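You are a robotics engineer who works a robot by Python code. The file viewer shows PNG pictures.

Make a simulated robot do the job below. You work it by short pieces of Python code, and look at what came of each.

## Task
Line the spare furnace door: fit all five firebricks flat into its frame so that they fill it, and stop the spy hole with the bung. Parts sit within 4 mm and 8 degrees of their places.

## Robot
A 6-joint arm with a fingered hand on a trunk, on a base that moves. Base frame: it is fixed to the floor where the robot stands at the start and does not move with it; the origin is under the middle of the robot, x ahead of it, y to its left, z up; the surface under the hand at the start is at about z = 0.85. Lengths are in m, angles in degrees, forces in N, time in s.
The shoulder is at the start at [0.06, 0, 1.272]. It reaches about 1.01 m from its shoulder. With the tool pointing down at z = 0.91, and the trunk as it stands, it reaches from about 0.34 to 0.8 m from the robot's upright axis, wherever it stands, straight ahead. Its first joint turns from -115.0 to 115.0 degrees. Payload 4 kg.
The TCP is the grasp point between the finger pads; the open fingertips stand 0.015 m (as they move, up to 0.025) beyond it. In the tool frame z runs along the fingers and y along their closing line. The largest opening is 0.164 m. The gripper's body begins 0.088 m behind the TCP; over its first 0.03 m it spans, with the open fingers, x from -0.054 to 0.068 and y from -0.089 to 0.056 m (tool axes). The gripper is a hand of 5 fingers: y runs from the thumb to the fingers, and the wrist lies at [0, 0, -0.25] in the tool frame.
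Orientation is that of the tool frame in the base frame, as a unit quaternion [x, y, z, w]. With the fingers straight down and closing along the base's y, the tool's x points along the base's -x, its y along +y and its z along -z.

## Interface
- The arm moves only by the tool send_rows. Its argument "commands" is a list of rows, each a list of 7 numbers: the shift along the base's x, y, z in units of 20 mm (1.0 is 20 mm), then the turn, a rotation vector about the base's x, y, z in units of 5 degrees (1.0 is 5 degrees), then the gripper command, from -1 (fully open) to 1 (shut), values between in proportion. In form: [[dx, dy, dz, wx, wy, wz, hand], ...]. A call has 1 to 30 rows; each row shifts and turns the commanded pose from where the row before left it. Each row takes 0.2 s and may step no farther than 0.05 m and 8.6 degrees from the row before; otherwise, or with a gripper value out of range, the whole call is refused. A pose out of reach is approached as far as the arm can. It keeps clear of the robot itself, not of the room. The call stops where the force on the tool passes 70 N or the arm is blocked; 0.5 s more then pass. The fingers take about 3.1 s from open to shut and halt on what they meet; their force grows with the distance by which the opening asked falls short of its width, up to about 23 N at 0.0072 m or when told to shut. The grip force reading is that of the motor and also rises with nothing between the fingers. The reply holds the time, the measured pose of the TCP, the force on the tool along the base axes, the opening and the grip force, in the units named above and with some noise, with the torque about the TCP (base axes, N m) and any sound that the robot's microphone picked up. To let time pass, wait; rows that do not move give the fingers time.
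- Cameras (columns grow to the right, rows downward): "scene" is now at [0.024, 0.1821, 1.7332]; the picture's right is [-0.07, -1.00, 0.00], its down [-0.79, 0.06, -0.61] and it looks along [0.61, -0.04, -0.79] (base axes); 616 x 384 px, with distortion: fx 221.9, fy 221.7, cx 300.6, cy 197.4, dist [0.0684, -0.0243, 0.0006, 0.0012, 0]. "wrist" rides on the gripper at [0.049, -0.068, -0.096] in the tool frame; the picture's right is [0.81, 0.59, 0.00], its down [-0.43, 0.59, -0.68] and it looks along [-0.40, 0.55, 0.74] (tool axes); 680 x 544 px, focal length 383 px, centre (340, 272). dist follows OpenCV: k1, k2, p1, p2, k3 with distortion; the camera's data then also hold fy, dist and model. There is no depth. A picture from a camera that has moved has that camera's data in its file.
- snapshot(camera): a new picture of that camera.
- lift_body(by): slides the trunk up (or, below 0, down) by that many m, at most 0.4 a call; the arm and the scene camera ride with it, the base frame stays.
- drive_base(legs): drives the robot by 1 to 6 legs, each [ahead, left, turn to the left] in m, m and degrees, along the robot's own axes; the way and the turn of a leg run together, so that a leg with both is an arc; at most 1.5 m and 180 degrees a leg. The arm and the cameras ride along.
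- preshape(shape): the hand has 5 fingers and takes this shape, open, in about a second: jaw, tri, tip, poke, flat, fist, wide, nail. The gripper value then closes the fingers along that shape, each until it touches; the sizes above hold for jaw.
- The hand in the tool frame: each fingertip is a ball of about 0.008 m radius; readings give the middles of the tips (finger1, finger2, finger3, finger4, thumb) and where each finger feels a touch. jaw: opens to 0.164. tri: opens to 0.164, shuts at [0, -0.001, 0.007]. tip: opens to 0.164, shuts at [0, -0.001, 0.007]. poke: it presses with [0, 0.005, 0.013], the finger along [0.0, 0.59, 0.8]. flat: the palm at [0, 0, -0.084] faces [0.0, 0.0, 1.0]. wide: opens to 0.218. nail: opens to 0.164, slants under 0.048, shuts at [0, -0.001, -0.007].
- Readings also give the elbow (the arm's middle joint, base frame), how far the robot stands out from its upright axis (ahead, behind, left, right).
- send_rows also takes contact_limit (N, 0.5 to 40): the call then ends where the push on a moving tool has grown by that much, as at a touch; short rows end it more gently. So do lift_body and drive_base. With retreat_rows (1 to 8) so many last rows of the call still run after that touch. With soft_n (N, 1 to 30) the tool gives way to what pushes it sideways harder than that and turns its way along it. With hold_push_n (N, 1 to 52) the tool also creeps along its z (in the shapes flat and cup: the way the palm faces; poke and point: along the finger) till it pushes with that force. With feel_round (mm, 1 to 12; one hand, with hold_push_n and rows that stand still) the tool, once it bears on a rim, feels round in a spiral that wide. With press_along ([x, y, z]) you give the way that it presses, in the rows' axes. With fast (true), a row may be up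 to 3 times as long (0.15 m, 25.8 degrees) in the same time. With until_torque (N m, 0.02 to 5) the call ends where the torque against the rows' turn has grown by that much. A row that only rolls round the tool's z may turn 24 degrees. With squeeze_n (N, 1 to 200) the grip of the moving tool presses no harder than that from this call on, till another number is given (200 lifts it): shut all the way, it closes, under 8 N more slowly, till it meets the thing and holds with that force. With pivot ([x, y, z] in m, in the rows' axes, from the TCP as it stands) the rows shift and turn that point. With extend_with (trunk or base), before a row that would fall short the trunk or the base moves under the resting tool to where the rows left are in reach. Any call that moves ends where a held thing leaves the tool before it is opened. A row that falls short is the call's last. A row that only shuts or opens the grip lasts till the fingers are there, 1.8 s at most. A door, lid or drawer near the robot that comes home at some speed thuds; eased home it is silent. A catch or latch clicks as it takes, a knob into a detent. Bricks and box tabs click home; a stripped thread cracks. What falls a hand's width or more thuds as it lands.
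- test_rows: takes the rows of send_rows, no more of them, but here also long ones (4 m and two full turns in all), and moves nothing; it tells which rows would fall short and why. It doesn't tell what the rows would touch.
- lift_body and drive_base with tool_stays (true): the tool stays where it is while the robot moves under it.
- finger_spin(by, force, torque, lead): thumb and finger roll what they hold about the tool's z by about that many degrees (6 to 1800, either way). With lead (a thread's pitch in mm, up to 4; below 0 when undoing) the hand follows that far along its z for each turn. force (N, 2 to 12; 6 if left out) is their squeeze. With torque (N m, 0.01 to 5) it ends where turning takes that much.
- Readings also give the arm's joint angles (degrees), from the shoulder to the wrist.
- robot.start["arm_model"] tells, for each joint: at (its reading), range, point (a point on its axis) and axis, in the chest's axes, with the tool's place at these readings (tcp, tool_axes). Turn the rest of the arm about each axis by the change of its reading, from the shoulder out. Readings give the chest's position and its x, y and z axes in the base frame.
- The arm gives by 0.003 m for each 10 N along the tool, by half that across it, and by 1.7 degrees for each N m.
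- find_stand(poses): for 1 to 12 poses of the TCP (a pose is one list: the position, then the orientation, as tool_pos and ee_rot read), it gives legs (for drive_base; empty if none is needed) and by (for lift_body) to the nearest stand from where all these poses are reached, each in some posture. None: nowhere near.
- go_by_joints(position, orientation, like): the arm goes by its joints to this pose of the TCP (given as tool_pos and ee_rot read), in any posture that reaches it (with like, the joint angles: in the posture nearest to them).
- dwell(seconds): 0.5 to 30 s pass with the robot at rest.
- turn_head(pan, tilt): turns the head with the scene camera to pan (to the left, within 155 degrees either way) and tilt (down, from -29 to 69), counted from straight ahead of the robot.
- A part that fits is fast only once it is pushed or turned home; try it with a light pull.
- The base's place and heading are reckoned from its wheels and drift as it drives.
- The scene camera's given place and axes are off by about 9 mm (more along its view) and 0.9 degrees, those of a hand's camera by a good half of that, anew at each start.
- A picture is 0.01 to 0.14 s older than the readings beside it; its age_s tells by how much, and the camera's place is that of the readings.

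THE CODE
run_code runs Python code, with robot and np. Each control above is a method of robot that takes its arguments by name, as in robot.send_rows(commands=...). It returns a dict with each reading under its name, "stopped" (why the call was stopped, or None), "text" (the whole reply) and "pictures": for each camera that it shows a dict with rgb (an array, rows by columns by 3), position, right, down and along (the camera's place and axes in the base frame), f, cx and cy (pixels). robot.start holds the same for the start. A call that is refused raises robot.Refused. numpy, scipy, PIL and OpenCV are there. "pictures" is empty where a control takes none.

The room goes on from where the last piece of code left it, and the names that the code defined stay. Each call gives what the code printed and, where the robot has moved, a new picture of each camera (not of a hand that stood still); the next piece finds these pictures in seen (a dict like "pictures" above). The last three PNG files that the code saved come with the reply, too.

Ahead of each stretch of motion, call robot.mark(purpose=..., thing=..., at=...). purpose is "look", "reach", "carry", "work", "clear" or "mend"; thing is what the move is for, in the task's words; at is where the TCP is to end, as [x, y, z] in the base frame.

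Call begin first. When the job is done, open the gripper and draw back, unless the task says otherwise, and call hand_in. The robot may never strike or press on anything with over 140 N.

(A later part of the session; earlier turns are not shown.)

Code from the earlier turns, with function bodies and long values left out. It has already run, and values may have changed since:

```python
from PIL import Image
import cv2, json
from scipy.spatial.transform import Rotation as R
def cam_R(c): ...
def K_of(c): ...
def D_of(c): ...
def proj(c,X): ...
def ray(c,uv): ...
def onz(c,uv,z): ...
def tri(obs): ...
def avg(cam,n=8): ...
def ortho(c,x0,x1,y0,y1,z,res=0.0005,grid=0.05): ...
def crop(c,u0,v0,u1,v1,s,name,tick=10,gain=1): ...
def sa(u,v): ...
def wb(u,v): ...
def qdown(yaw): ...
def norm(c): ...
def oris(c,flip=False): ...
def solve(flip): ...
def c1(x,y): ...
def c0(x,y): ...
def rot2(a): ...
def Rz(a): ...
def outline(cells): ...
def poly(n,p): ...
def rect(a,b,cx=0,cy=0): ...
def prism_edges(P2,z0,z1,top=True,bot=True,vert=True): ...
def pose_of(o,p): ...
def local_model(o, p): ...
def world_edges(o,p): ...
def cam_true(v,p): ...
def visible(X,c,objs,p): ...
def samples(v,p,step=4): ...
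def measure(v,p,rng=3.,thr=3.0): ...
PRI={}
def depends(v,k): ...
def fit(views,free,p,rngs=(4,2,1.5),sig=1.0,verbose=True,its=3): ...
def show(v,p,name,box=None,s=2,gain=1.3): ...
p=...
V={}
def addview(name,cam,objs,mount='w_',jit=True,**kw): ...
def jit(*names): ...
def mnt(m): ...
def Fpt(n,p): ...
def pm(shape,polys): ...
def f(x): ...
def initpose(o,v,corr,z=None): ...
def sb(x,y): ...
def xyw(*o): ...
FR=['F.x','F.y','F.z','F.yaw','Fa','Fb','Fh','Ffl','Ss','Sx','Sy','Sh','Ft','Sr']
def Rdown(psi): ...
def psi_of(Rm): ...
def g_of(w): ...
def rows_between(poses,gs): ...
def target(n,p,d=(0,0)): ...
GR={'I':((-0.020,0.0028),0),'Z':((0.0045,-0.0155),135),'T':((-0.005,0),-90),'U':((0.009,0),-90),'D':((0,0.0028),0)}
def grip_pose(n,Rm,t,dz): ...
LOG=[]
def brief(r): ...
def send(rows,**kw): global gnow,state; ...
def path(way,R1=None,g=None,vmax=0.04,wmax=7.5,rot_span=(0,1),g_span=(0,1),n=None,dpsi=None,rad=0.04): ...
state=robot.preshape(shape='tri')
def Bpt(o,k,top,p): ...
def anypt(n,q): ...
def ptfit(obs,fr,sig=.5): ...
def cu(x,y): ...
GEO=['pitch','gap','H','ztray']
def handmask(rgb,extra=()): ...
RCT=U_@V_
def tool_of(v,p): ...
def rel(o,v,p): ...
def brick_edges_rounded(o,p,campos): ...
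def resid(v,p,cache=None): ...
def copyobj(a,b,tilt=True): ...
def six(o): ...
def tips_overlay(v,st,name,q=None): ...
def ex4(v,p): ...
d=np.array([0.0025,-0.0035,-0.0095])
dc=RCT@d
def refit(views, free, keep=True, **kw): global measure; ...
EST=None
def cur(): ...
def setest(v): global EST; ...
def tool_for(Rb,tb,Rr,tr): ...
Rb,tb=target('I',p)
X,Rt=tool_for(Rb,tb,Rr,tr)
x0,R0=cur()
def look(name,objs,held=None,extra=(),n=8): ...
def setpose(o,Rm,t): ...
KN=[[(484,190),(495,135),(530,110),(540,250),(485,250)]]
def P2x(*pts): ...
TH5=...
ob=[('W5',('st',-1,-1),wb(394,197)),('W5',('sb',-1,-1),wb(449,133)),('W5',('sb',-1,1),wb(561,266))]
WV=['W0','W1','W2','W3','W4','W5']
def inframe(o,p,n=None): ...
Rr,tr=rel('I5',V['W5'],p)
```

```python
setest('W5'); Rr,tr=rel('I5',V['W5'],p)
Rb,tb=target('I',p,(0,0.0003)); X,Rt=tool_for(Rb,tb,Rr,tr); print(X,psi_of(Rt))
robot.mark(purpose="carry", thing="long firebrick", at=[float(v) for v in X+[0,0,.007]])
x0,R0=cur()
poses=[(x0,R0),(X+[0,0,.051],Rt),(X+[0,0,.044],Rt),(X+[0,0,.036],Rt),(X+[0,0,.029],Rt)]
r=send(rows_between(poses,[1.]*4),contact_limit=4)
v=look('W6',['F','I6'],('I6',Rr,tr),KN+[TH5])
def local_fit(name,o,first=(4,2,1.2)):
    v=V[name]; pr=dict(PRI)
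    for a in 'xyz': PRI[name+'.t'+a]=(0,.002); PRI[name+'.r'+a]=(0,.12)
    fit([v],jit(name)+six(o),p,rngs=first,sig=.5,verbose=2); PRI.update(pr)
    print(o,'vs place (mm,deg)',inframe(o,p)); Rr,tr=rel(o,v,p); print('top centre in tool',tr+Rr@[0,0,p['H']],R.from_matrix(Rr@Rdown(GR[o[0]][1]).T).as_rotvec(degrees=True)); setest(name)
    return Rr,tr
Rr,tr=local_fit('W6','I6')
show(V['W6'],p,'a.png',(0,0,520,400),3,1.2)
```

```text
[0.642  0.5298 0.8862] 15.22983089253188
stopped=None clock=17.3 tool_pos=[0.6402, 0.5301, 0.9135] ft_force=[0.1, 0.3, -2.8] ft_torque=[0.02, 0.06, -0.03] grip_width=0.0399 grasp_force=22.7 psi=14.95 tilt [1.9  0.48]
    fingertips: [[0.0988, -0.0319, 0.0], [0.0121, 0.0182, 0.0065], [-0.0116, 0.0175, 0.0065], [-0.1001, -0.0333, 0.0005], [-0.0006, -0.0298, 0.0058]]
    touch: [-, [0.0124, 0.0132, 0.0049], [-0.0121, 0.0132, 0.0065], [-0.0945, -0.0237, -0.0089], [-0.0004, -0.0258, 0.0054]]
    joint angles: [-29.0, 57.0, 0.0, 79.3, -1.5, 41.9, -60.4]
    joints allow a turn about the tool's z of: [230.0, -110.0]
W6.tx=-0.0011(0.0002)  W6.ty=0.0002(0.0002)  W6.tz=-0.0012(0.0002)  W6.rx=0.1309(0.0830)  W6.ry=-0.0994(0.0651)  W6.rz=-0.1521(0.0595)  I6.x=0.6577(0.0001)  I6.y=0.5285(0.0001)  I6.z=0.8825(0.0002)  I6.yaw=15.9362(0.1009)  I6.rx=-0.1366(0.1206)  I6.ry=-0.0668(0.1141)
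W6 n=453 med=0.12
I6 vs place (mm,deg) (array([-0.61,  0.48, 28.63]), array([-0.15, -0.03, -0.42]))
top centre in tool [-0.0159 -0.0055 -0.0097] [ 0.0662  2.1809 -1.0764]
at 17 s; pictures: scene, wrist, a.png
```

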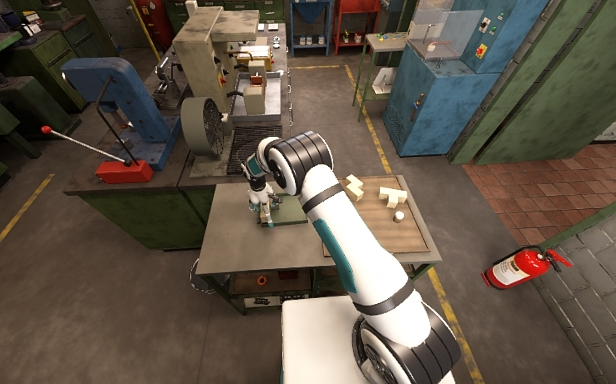

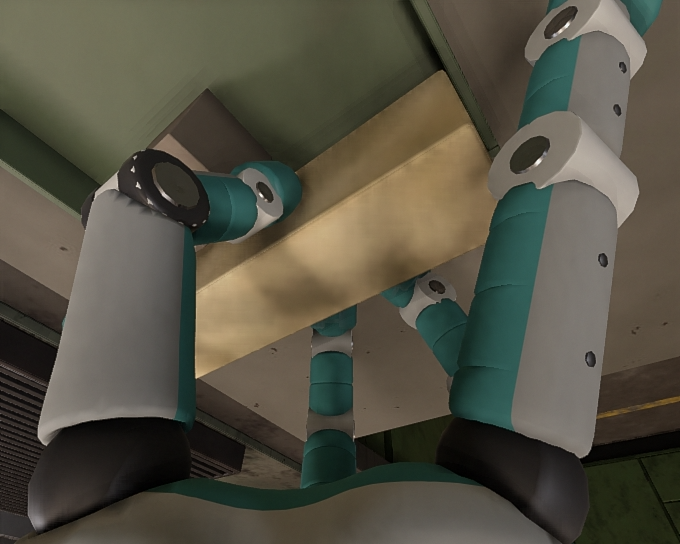

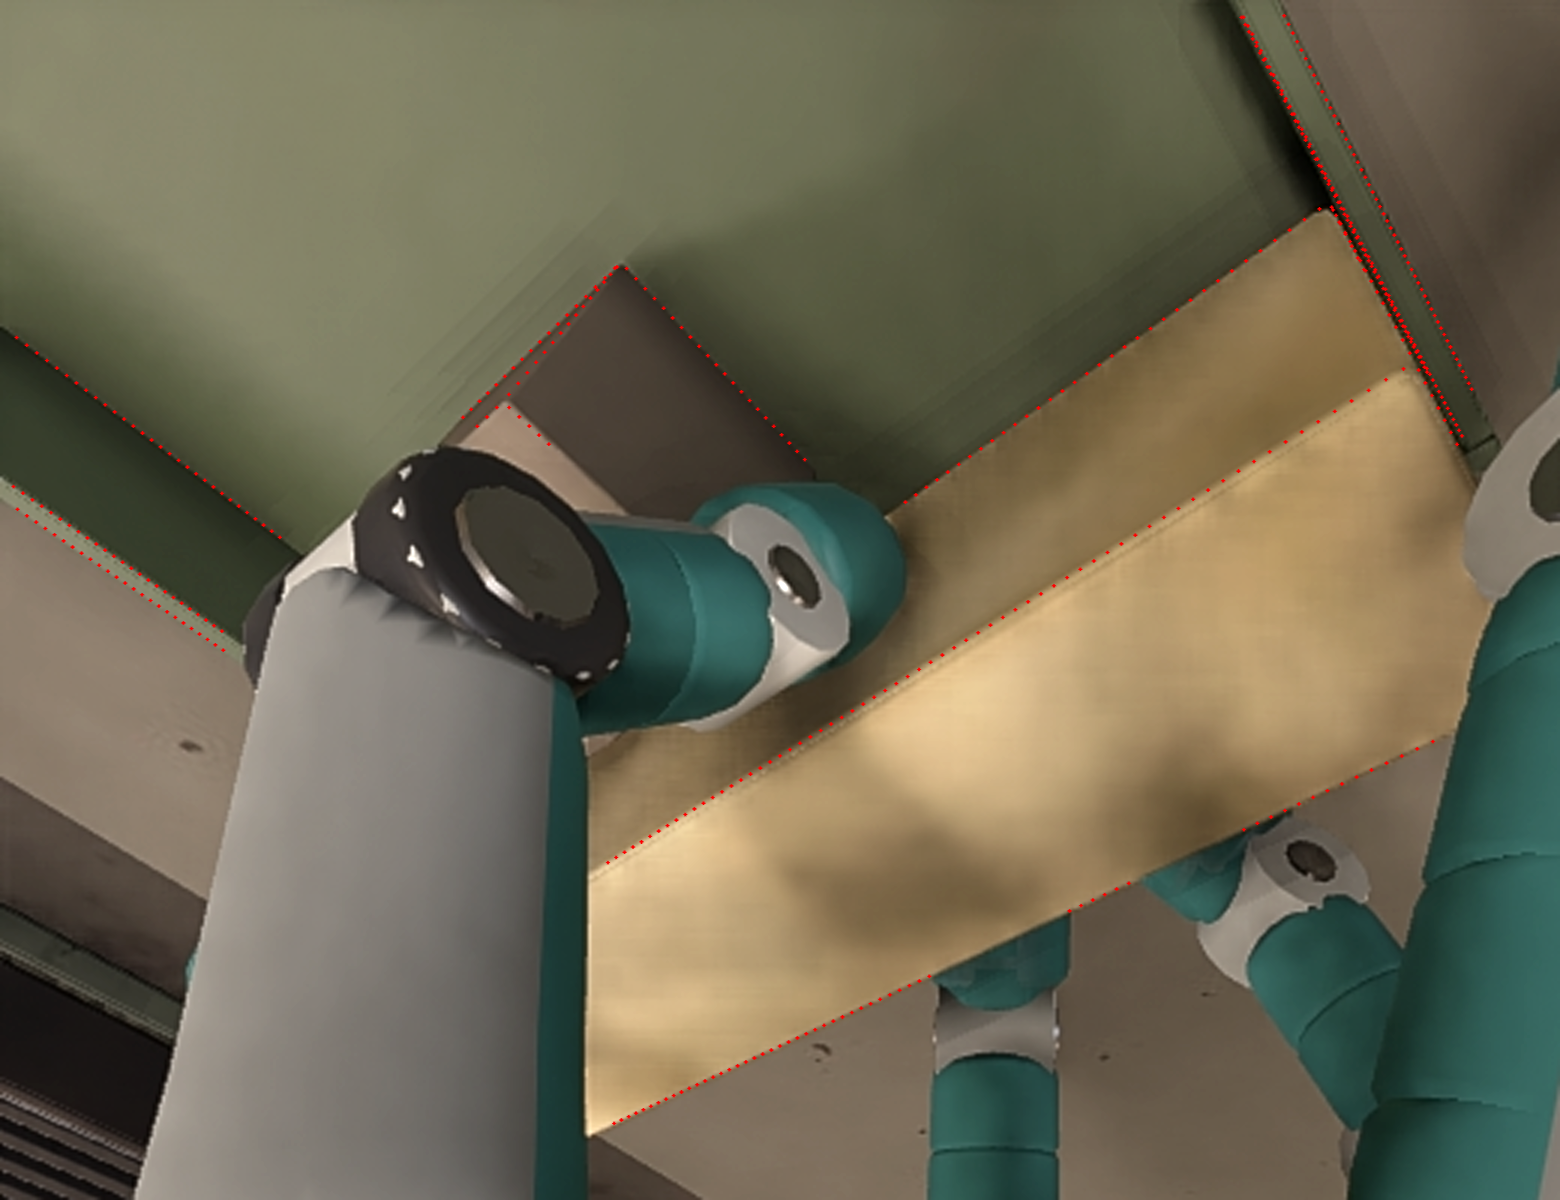

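```python
Rb,tb=target('I',p,(0,0.0003)); X,Rt=tool_for(Rb,tb,Rr,tr); x0,R0=cur()
poses=[(x0,R0),(X+[0,0,.026],Rt),(X+[0,0,.020],Rt),(X+[0,0,.014],Rt),(X+[0,0,.009],Rt),(X+[0,0,.006],Rt)]
r=send(rows_between(poses,[1.]*5),contact_limit=3.5)
v=look('W7',['F','I7'],('I7',Rr,tr),KN+[TH5])
Rr,tr=local_fit('W7','I7')
show(V['W7'],p,'a.png',(0,0,520,400),3,1.2)
```

```text
stopped=stopped in row 5: the force on the tool changed by as much as was asked; the commanded pose now lies on the row's line, as far along as the tool got clock=19.2 tool_pos=[0.6433, 0.53, 0.8956] ft_force=[0.6, 0.8, -1.1] ft_torque=[0.02, 0.07, 0.0] grip_width=0.0392 grasp_force=22.9 psi=15.40 tilt [1.9  0.49]
    fingertips: [[0.0988, -0.0319, 0.0], [0.0124, 0.0181, 0.0061], [-0.0116, 0.0175, 0.0065], [-0.1001, -0.0333, 0.0005], [-0.0006, -0.0298, 0.0058]]
    touch: [-, [0.013, 0.0127, 0.0065], [-0.0132, 0.0141, 0.0054], [-0.0942, -0.0234, -0.0083], [0.0003, -0.0258, 0.0062]]
    joint angles: [-28.9, 59.3, 0.0, 78.0, -1.4, 40.9, -61.1]
    joints allow a turn about the tool's z of: [230.0, -110.0]
    stopped in row 5: the force on the tool changed by as much as was asked; the commanded pose now lies on the row's line, as far along as the tool got
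W7.tx=-0.0002(0.0002)  W7.ty=0.0002(0.0003)  W7.tz=-0.0006(0.0002)  W7.rx=0.0450(0.1049)  W7.ry=-0.0264(0.0796)  W7.rz=0.1456(0.0625)  I7.x=0.6589(0.0001)  I7.y=0.5279(0.0001)  I7.z=0.8628(0.0002)  I7.yaw=16.5457(0.1074)  I7.rx=-0.4778(0.1363)  I7.ry=0.0338(0.1287)
W7 n=420 med=0.10
I7 vs place (mm,deg) (array([ 0.38, -0.47,  8.93]), array([-0.45,  0.17,  0.19]))
top centre in tool [-0.0158 -0.0055 -0.0099] [ 0.2696  2.0775 -0.9625]
at 19 s; pictures: scene, wrist, a.png
```

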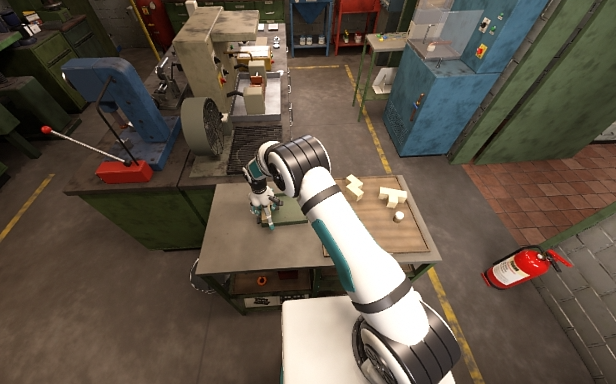

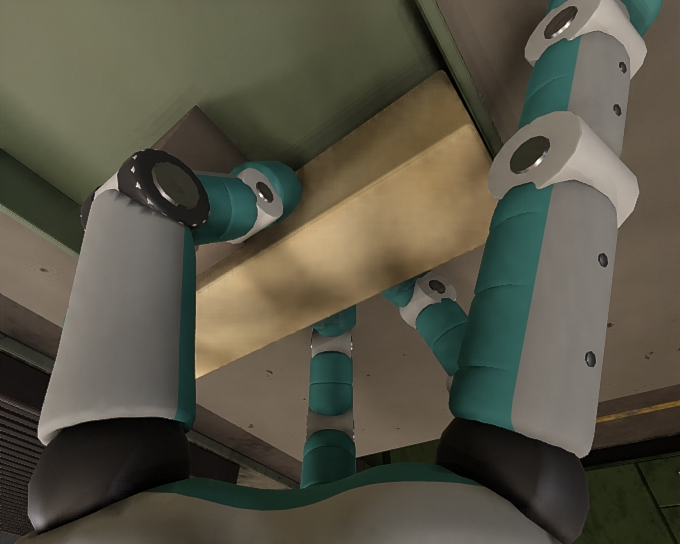

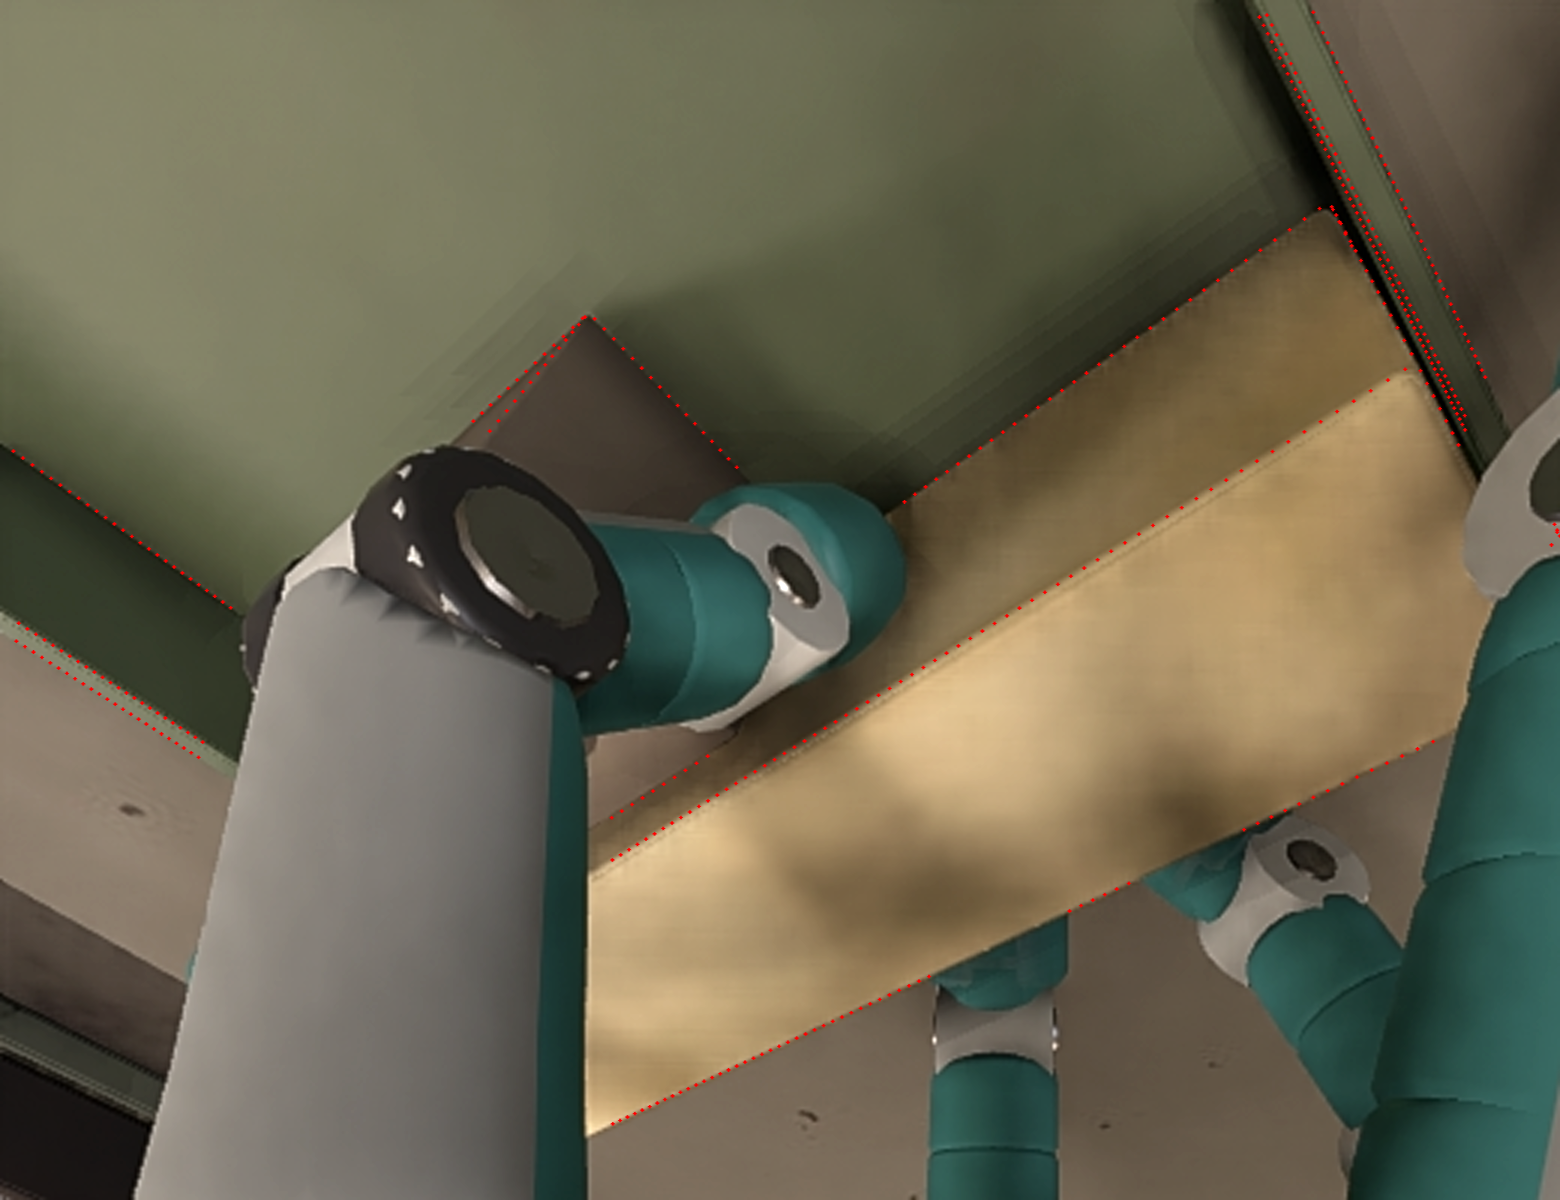

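```python
x0,R0=cur()
robot.mark(purpose="clear", thing="long firebrick", at=[float(v) for v in x0+[0,0,.08]])
r=send([[0,0,0,0,0,0,g_of(0.056)],[0,0,0.05,0,0,0,g_of(0.056)]])
v=look('W8',['F','If'])
Rb,tb=target('I',p); setpose('If',Rb,tb); PRI['If.rx']=(0,2);PRI['If.ry']=(0,2)
Rr_,tr_=local_fit('W8','If')
show(V['W8'],p,'a.png',(0,0,520,400),3,1.2)
```

```text
stopped=None clock=20.9 tool_pos=[0.6415, 0.5298, 0.8965] ft_force=[-0.1, -0.3, 0.1] ft_torque=[-0.02, 0.01, -0.01] grip_width=0.0575 grasp_force=0.1 psi=15.51 tilt [2.03 0.39]
    fingertips: [[0.1122, -0.0356, -0.0101], [0.0205, 0.0292, 0.0056], [-0.021, 0.0291, 0.0064], [-0.1075, -0.0348, -0.0068], [0.0006, -0.0361, 0.0054]]
    joint angles: [-28.9, 59.2, 0.0, 78.3, -1.5, 40.8, -61.0]
    joints allow a turn about the tool's z of: [230.0, -110.0]
W8.tx=0.0016(0.0001)  W8.ty=-0.0017(0.0002)  W8.tz=0.0004(0.0001)  W8.rx=0.0949(0.0797)  W8.ry=0.2464(0.0425)  W8.rz=0.5725(0.0492)  If.x=0.6580(0.0001)  If.y=0.5266(0.0001)  If.z=0.8553(0.0002)  If.yaw=17.2377(0.1015)  If.rx=-0.0051(0.1351)  If.ry=0.3779(0.1172)
W8 n=511 med=0.12
If vs place (mm,deg) (array([-0.9 , -1.46,  1.45]), array([0.1 , 0.36, 0.88]))
top centre in tool [-0.0153 -0.0062 -0.0008] [-0.1353  2.0309 -1.2067]
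at 21 s; pictures: scene, wrist, a.png
```

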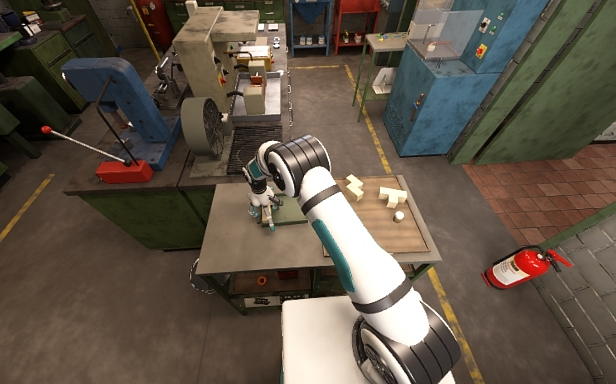

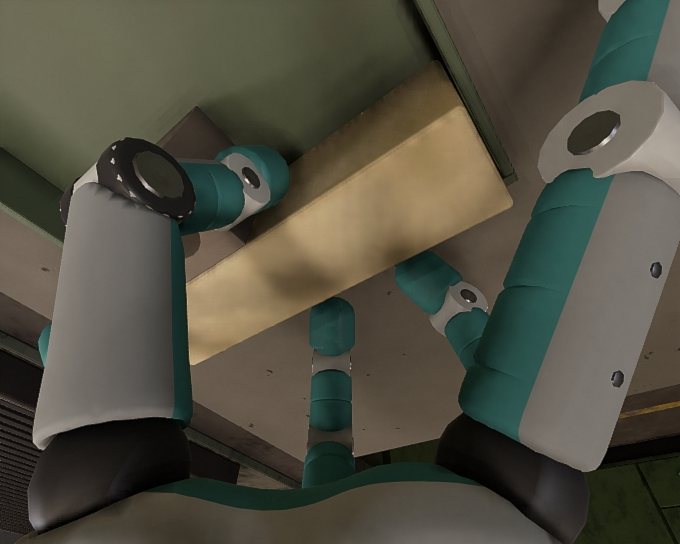

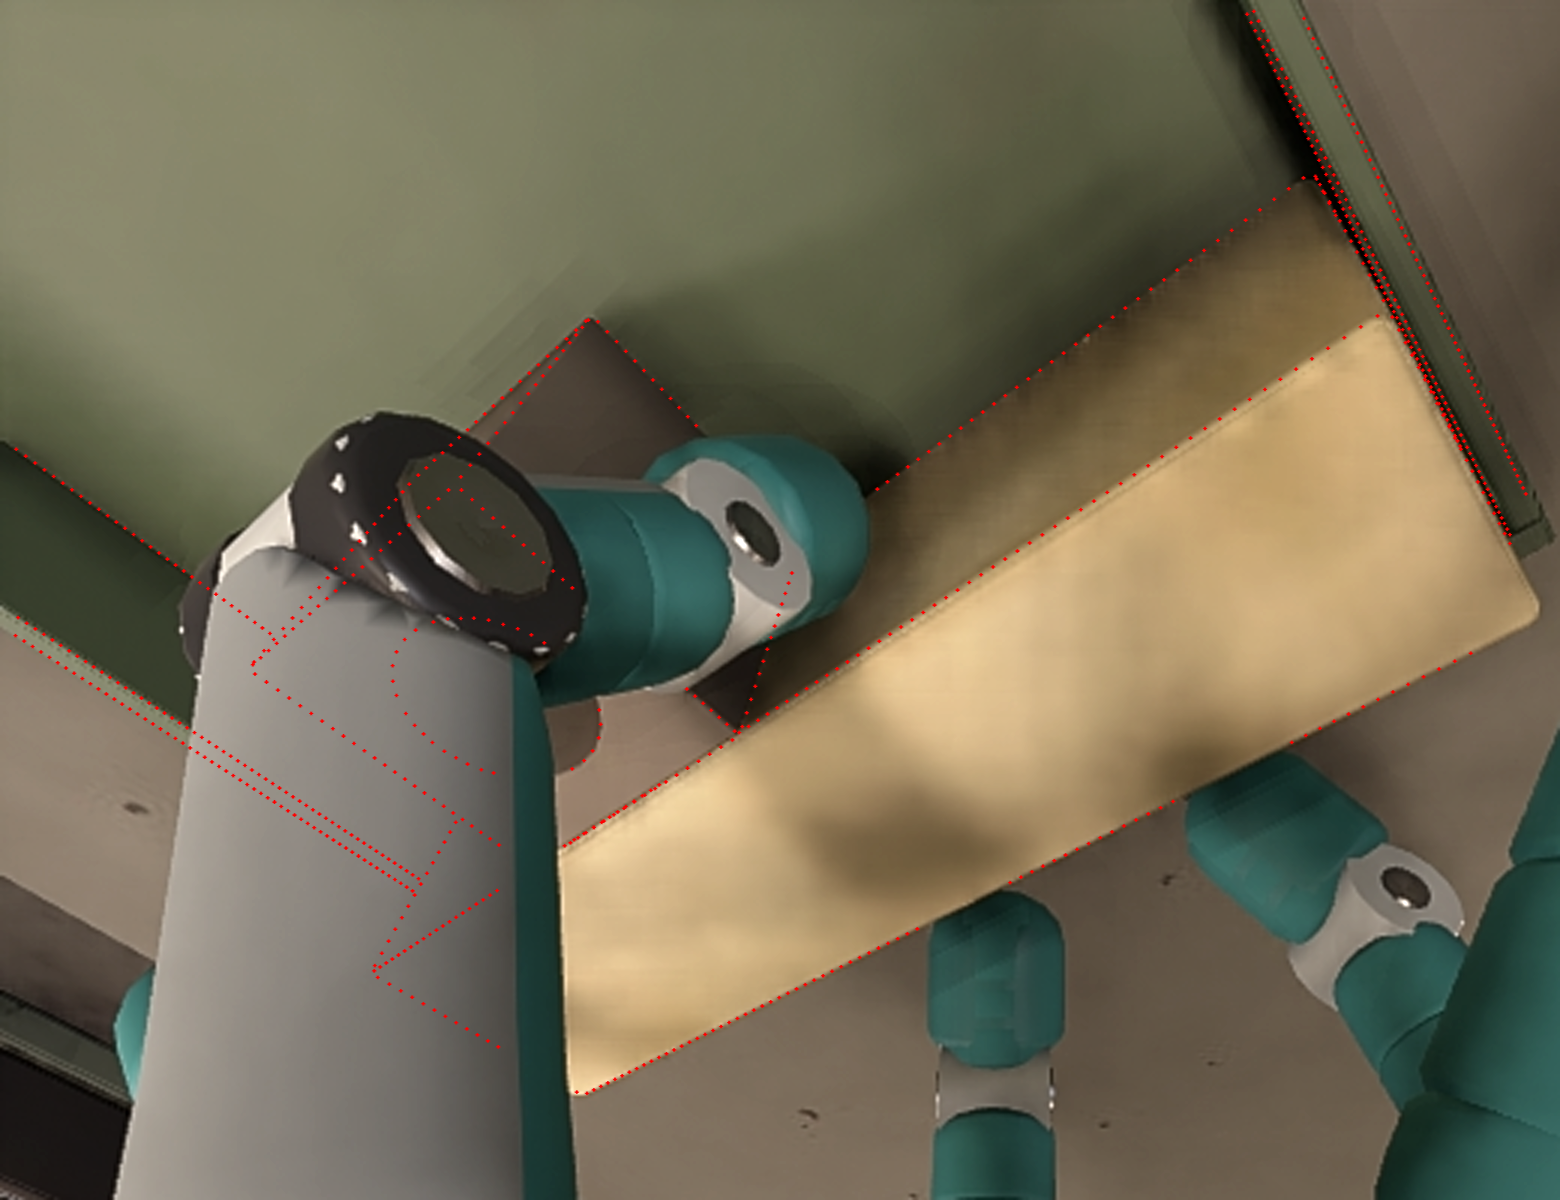

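```python
from scipy.ndimage import binary_fill_holes, label
def handmask(rgb,extra=()):
    f=cv2.GaussianBlur(rgb,(0,0),1.2).astype(float); r_,g_,b_=f[...,0],f[...,1],f[...,2]; s=f.sum(2)+1
    teal=(g_>r_*1.25+4)&(b_>r_*1.2+4)
    grey=((r_-b_)/s<0.042)&((g_-b_)/s<0.028)&(s<720)
    m=(teal|grey).astype(np.uint8); m=cv2.morphologyEx(m,cv2.MORPH_OPEN,np.ones((3,3),np.uint8)); m=cv2.morphologyEx(m,cv2.MORPH_CLOSE,np.ones((9,9),np.uint8))
    m=m|pm((544,680),[[(0,470),(190,420),(192,476),(330,488),(435,462),(455,410),(680,410),(680,544),(0,544)]]+list(extra)).astype(np.uint8)
    h=binary_fill_holes(m)&(m==0); lb,n=label(h); sz=np.bincount(lb.ravel()); m[(sz[lb]<2500)&h]=1
    return cv2.dilate(m,np.ones((7,7),np.uint8))>0
V['W8']['mask']=handmask(V['W8']['cam']['rgb'])
im=V['W8']['cam']['rgb'].copy(); im[V['W8']['mask']]//=3; Image.fromarray(im).save('a.png')
for k in jit('W8'): p[k]=0.
setpose('If',*target('I',p)); PRI['If.rx']=(0,.05);PRI['If.ry']=(0,.05)
Rr_,tr_=local_fit('W8','If',(2.5,1.5,1.2))
S3=avg('scene'); addview('S3',S3,['T','Z'],mount='s_',step=2,w=.3)
V['S3']['mask']=pm((384,616),[[(300,150),(345,180),(372,225),(400,270),(300,270)]])
SV=('S0','S1','S2','S3')
for n in SV: V[n]['keep']=V[n]['objs']; V[n]['objs']=[o for o in V[n]['objs'] if o in 'FUI']
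fit([V[n] for n in SV[:3]],mnt('s_')+jit(*SV[:3]),p,rngs=(3,2,1.2,1))
for n in SV: V[n]['objs']=V[n]['keep']
fit([V[n] for n in SV],xyw(*'TZD'),p,rngs=(2.5,1.5,1))
show(V['S3'],p,'b.png',(330,160,450,260),10,1)
print(onz(cam_true(V['S0'],p),[sb(575,457)],.90),onz(cam_true(V['S0'],p),[sb(558,530)],.86))
```

```text
W8.tx=0.0011(0.0001)  W8.ty=-0.0013(0.0002)  W8.tz=0.0003(0.0001)  W8.rx=0.0623(0.0673)  W8.ry=0.1488(0.0405)  W8.rz=0.3806(0.0511)  If.x=0.6583(0.0001)  If.y=0.5267(0.0001)  If.z=0.8553(0.0001)  If.yaw=16.8496(0.0681)  If.rx=-0.0028(0.0468)  If.ry=0.0182(0.0454)
W8 n=523 med=0.13
If vs place (mm,deg) (array([-0.55, -1.49,  1.5 ]), array([0.  , 0.02, 0.49]))
top centre in tool [-0.0154 -0.0063 -0.0009] [-0.0904  1.77   -1.0111]
s_tx=-0.0005(0.0066)  s_ty=-0.0015(0.0063)  s_tz=0.0058(0.0035)  s_rx=-0.1777(0.3532)  s_ry=-0.0394(0.3568)  s_rz=-0.8279(0.2061)
S0 n=285 med=0.18; S1 n=240 med=0.13; S2 n=279 med=0.20
T.x=0.8231(0.0020)  T.y=-0.0462(0.0020)  T.yaw=-4.9385(2.8489)  Z.x=0.8502(0.0021)  Z.y=0.1325(0.0021)  Z.yaw=47.4622(2.9349)  D.x=0.8289(0.0024)  D.y=0.2540(0.0030)  D.yaw=-108.7132(7.5703)
S0 n=335 med=0.16; S1 n=311 med=0.12; S2 n=348 med=0.15; S3 n=93 med=0.09
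[[ 0.7046 -0.0619  0.9   ]] [[ 0.7082 -0.0628  0.86  ]]
at 21 s; pictures: a.png, b.png
```

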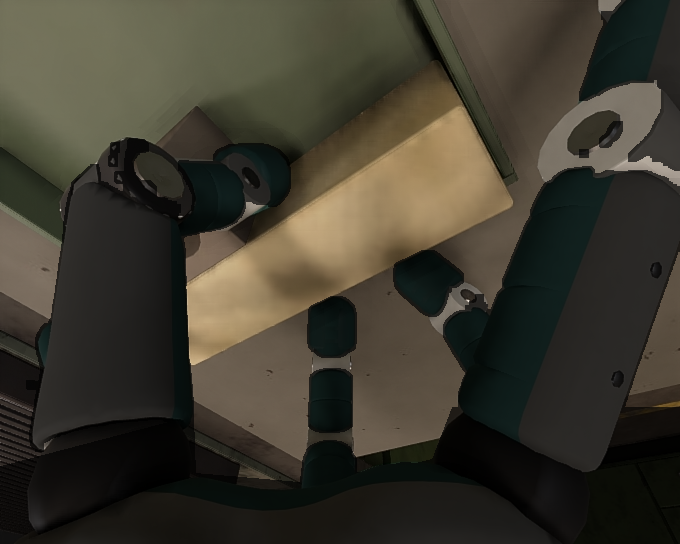

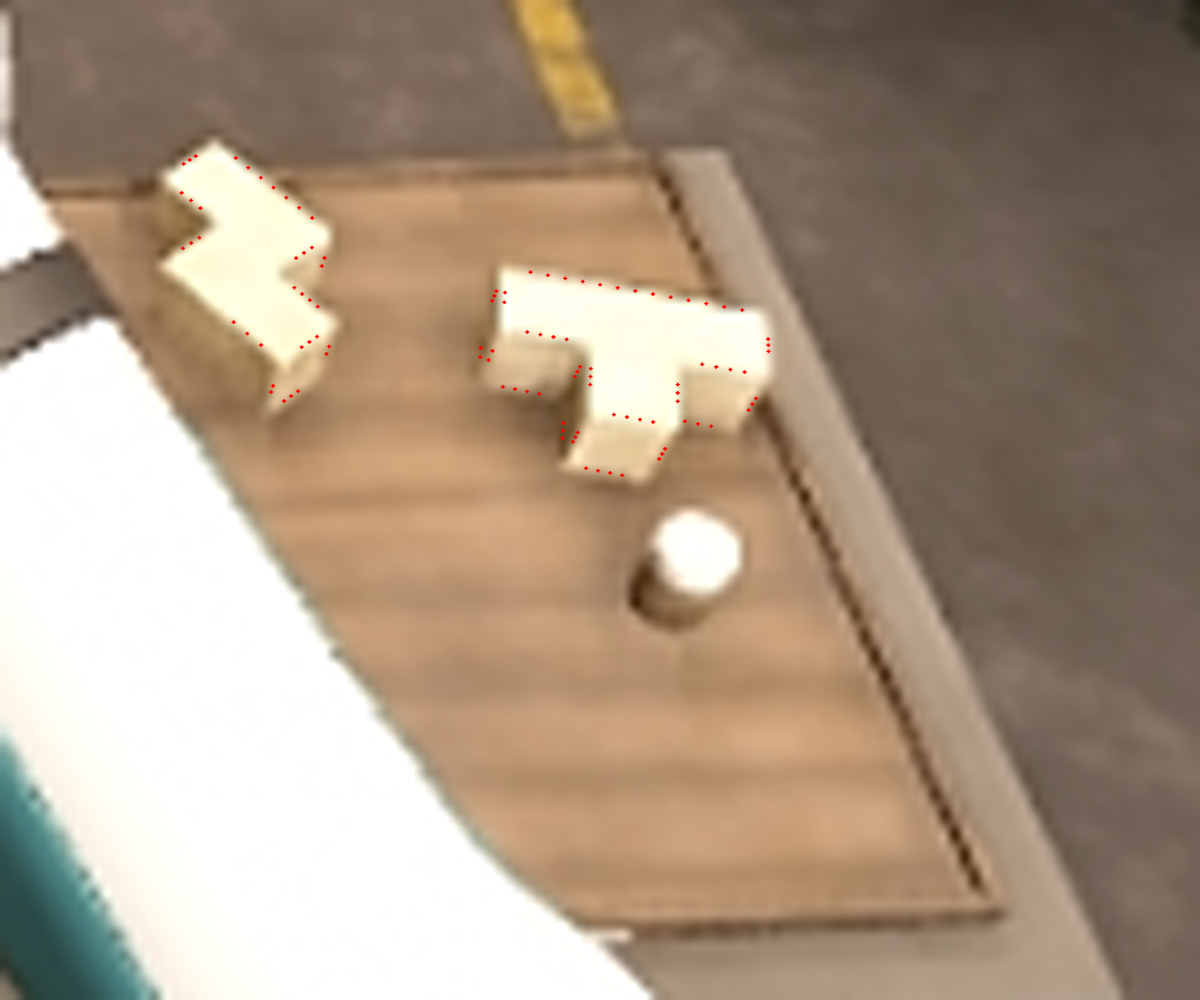

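```python
X,ps=grip_pose('Z',*pose_of('Z',p),-0.003); x0,R0=cur(); print(X,ps)
robot.mark(purpose="reach", thing="Z-shaped firebrick", at=[float(v) for v in X])
r=send(path([x0+[0,0,0.088],X+[0,0,0.085]],Rdown(ps),g=g_of(0.075),rot_span=(.15,.9),g_span=(.3,.8),rad=0.05))
v=look('W9',['Z','D','F','If']); show(v,p,'a.png',s=2,gain=1)
```

```text
[0.8358 0.1397 0.8982] 2.4622464266350614
stopped=None clock=25.0 tool_pos=[0.8349, 0.1425, 0.9845] ft_force=[-0.1, 1.1, 1.3] ft_torque=[0.0, 0.04, 0.0] grip_width=0.0753 grasp_force=0.1 psi=2.29 tilt [0.45 0.47]
    fingertips: [[0.1125, -0.0362, -0.0105], [0.0269, 0.0368, 0.0074], [-0.027, 0.0368, 0.0063], [-0.1075, -0.0348, -0.0068], [-0.0001, -0.0455, 0.0055]]
    joint angles: [10.7, 54.2, 0.0, 72.7, 0.5, 52.6, -88.9]
    joints allow a turn about the tool's z of: [260.0, -80.0]
at 25 s; pictures: scene, wrist, a.png
```

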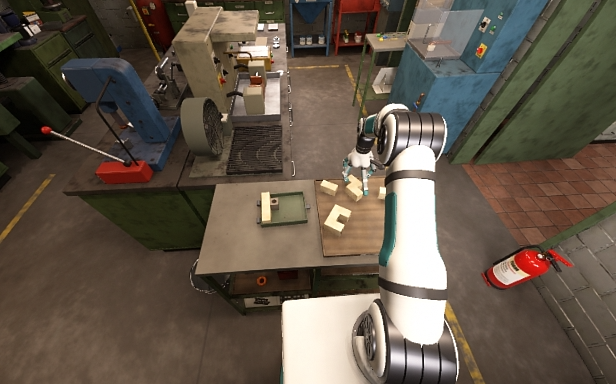

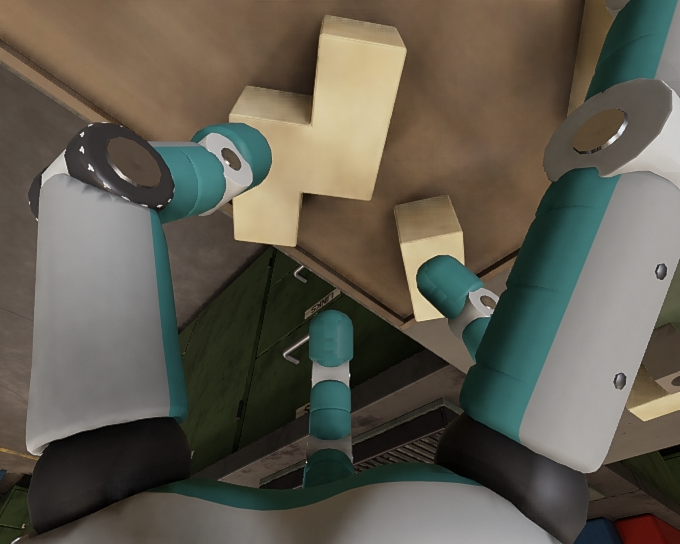

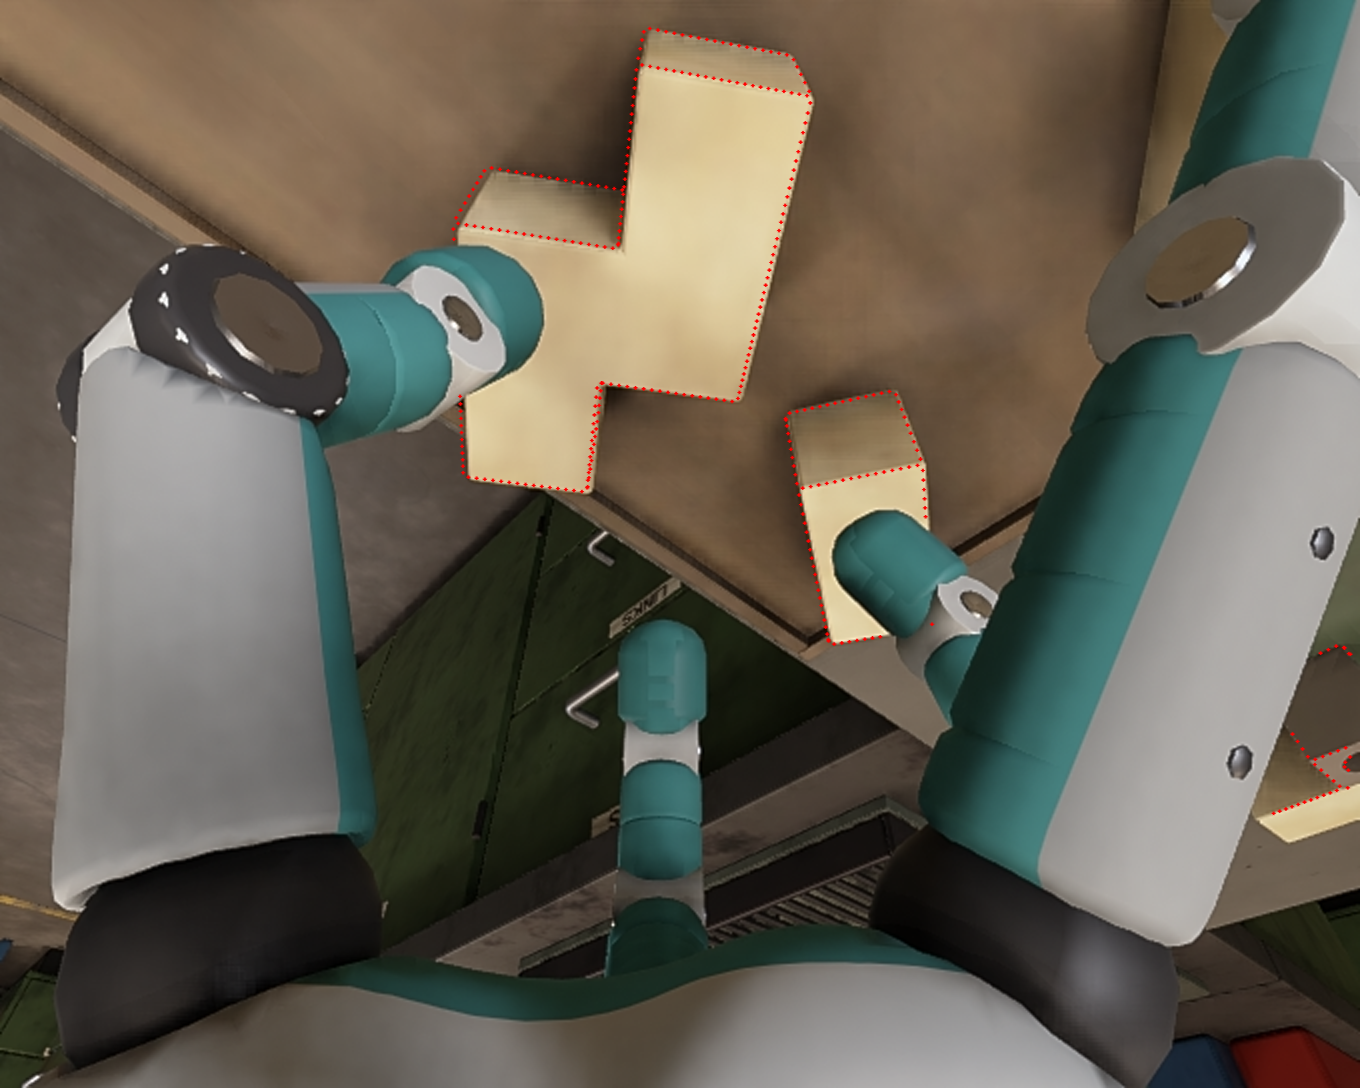

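```python
V['W9']['objs']=['Z','D']
fit([V['W9']],xyw('Z','D'),p,rngs=(3,1.5),sig=.5)
del p['If.rx'],p['If.ry']
V['W8']['extra']=lambda v,p:[(p['If.z']-p['F.z'])/.0001*.5]
WV=['W0','W1','W2','W3','W4','W5','W6','W7','W8','W9']
BASE=FR+['o.x','o.y','o.yaw']+GEO+['rho']+mnt('w_')
OB=xyw(*'UIZD')+six('I4')+six('I5')+six('I6')+six('I7')+xyw('If')+['If.z']
import time; t0=time.time()
refit([V[n] for n in WV],BASE+OB+jit(*WV),rngs=(1.5,),sig=.5); print(time.time()-t0)
for n in WV: print(n,np.round([p[k]*(1000 if '.t' in k else 1) for k in jit(n)],2))
print(inframe('If',p))
setest('W9'); X,ps=grip_pose('Z',*pose_of('Z',p),-0.002); print(X,ps,cur()[0])
show(V['W9'],p,'a.png',(200,0,500,340),4,1)
```

```text
Z.x=0.8495(0.0000)  Z.y=0.1335(0.0000)  Z.yaw=47.9784(0.0450)  D.x=0.8279(0.0001)  D.y=0.2535(0.0001)  D.yaw=-108.4158(0.1326)
W9 n=299 med=0.14
F.x=0.6809(0.0016)  F.y=0.4516(0.0012)  F.z=0.8545(0.0023)  F.yaw=16.2960(0.0846)  Fa=0.1613(0.0002)  Fb=0.2010(0.0003)  Fh=0.0233(0.0001)  Ffl=0.0057(0.0001)  Ss=0.0385(0.0001)  Sx=0.0201(0.0001)  Sy=0.0399(0.0001)  Sh=0.0446(0.0001)  Ft=0.0035(0.0000)  Sr=0.0116(0.0001)  o.x=0.0005(0.0010)  o.y=0.0013(0.0013)  o.yaw=-0.0603(0.0897)  pitch=0.0399(0.0001)  gap=0.0008(0.0000)  H=0.0426(0.0001)  ztray=0.8588(0.0023)  rho=0.0001(0.0002)  w_tx=0.0041(0.0013)  w_ty=-0.0002(0.0018)  w_tz=-0.0137(0.0021)  w_rx=-0.3301(0.0374)  w_ry=-0.0756(0.0640)  w_rz=0.2603(0.0668)  U.x=0.6498(0.0014)  U.y=0.2022(0.0013)  U.yaw=-109.8843(0.0973)  I.x=0.6278(0.0014)  I.y=0.0315(0.0015)  I.yaw=33.3772(0.0860)  Z.x=0.8492(0.0018)  Z.y=0.1331(0.0013)  Z.yaw=48.0513(0.1242)  D.x=0.8275(0.0020)  D.y=0.2529(0.0013)  D.yaw=-108.3446(0.1765)  I4.x=0.6272(0.0014)  I4.y=0.0319(0.0015)  I4.z=0.8597(0.0023)  I4.yaw=33.5733(0.1296)  I4.rx=0.5845(0.1184)  I4.ry=0.1064(0.0853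)  I5.x=0.6592(0.0016)  I5.y=0.5301(0.0012)  I5.z=0.9085(0.0023)  I5.yaw=17.0968(0.1319)  I5.rx=-1.1664(0.1114)  I5.ry=1.6049(0.1224)  I6.x=0.6579(0.0016)  I6.y=0.5285(0.0012)  I6.z=0.8828(0.0023)  I6.yaw=15.9647(0.1258)  I6.rx=-0.1194(0.1172)  I6.ry=-0.0361(0.1073)  I7.x=0.6591(0.0016)  I7.y=0.5279(0.0012)  I7.z=0.8632(0.0023)  I7.yaw=16.4048(0.1322)  I7.rx=-0.4105(0.1231)  I7.ry=-0.0660(0.1234)  If.x=0.6585(0.0016)  If.y=0.5266(0.0012)  If.yaw=16.8085(0.1010)  If.z=0.8556(0.0023)
W0 n=668 med=0.07; W1 n=666 med=0.08; W2 n=529 med=0.09; W3 n=327 med=0.09; W4 n=284 med=0.09; W5 n=538 med=0.10; W6 n=473 med=0.11; W7 n=443 med=0.08; W8 n=525 med=0.13; W9 n=297 med=0.09
5.013375759124756
W0 [ 0.03  0.07 -0.26 -0.09 -0.02 -0.01]
W1 [-0.55 -0.85 -0.45 -0.08  0.1  -0.09]
W2 [ 0.81 -0.03  0.07  0.   -0.06  0.01]
W3 [-0.63 -0.06  1.06  0.1   0.02 -0.02]
W4 [-0.09 -0.01  0.29 -0.02 -0.03  0.02]
W5 [ 0.57  1.1  -0.42  0.02  0.04 -0.02]
W6 [-0.65  0.39 -0.73  0.07 -0.04 -0.15]
W7 [-0.37  0.46 -0.28  0.04 -0.08  0.  ]
W8 [ 1.08 -1.06  0.56  0.01  0.09  0.27]
W9 [-0.   -0.   -0.45 -0.03  0.03  0.  ]
(array([-0.51, -1.51,  1.11]), array([0.  , 0.  , 0.51]))
[0.8347 0.1401 0.8994] 3.0512885397715652 [0.8371 0.1415 0.984 ]
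at 25 s; pictures: a.png
```

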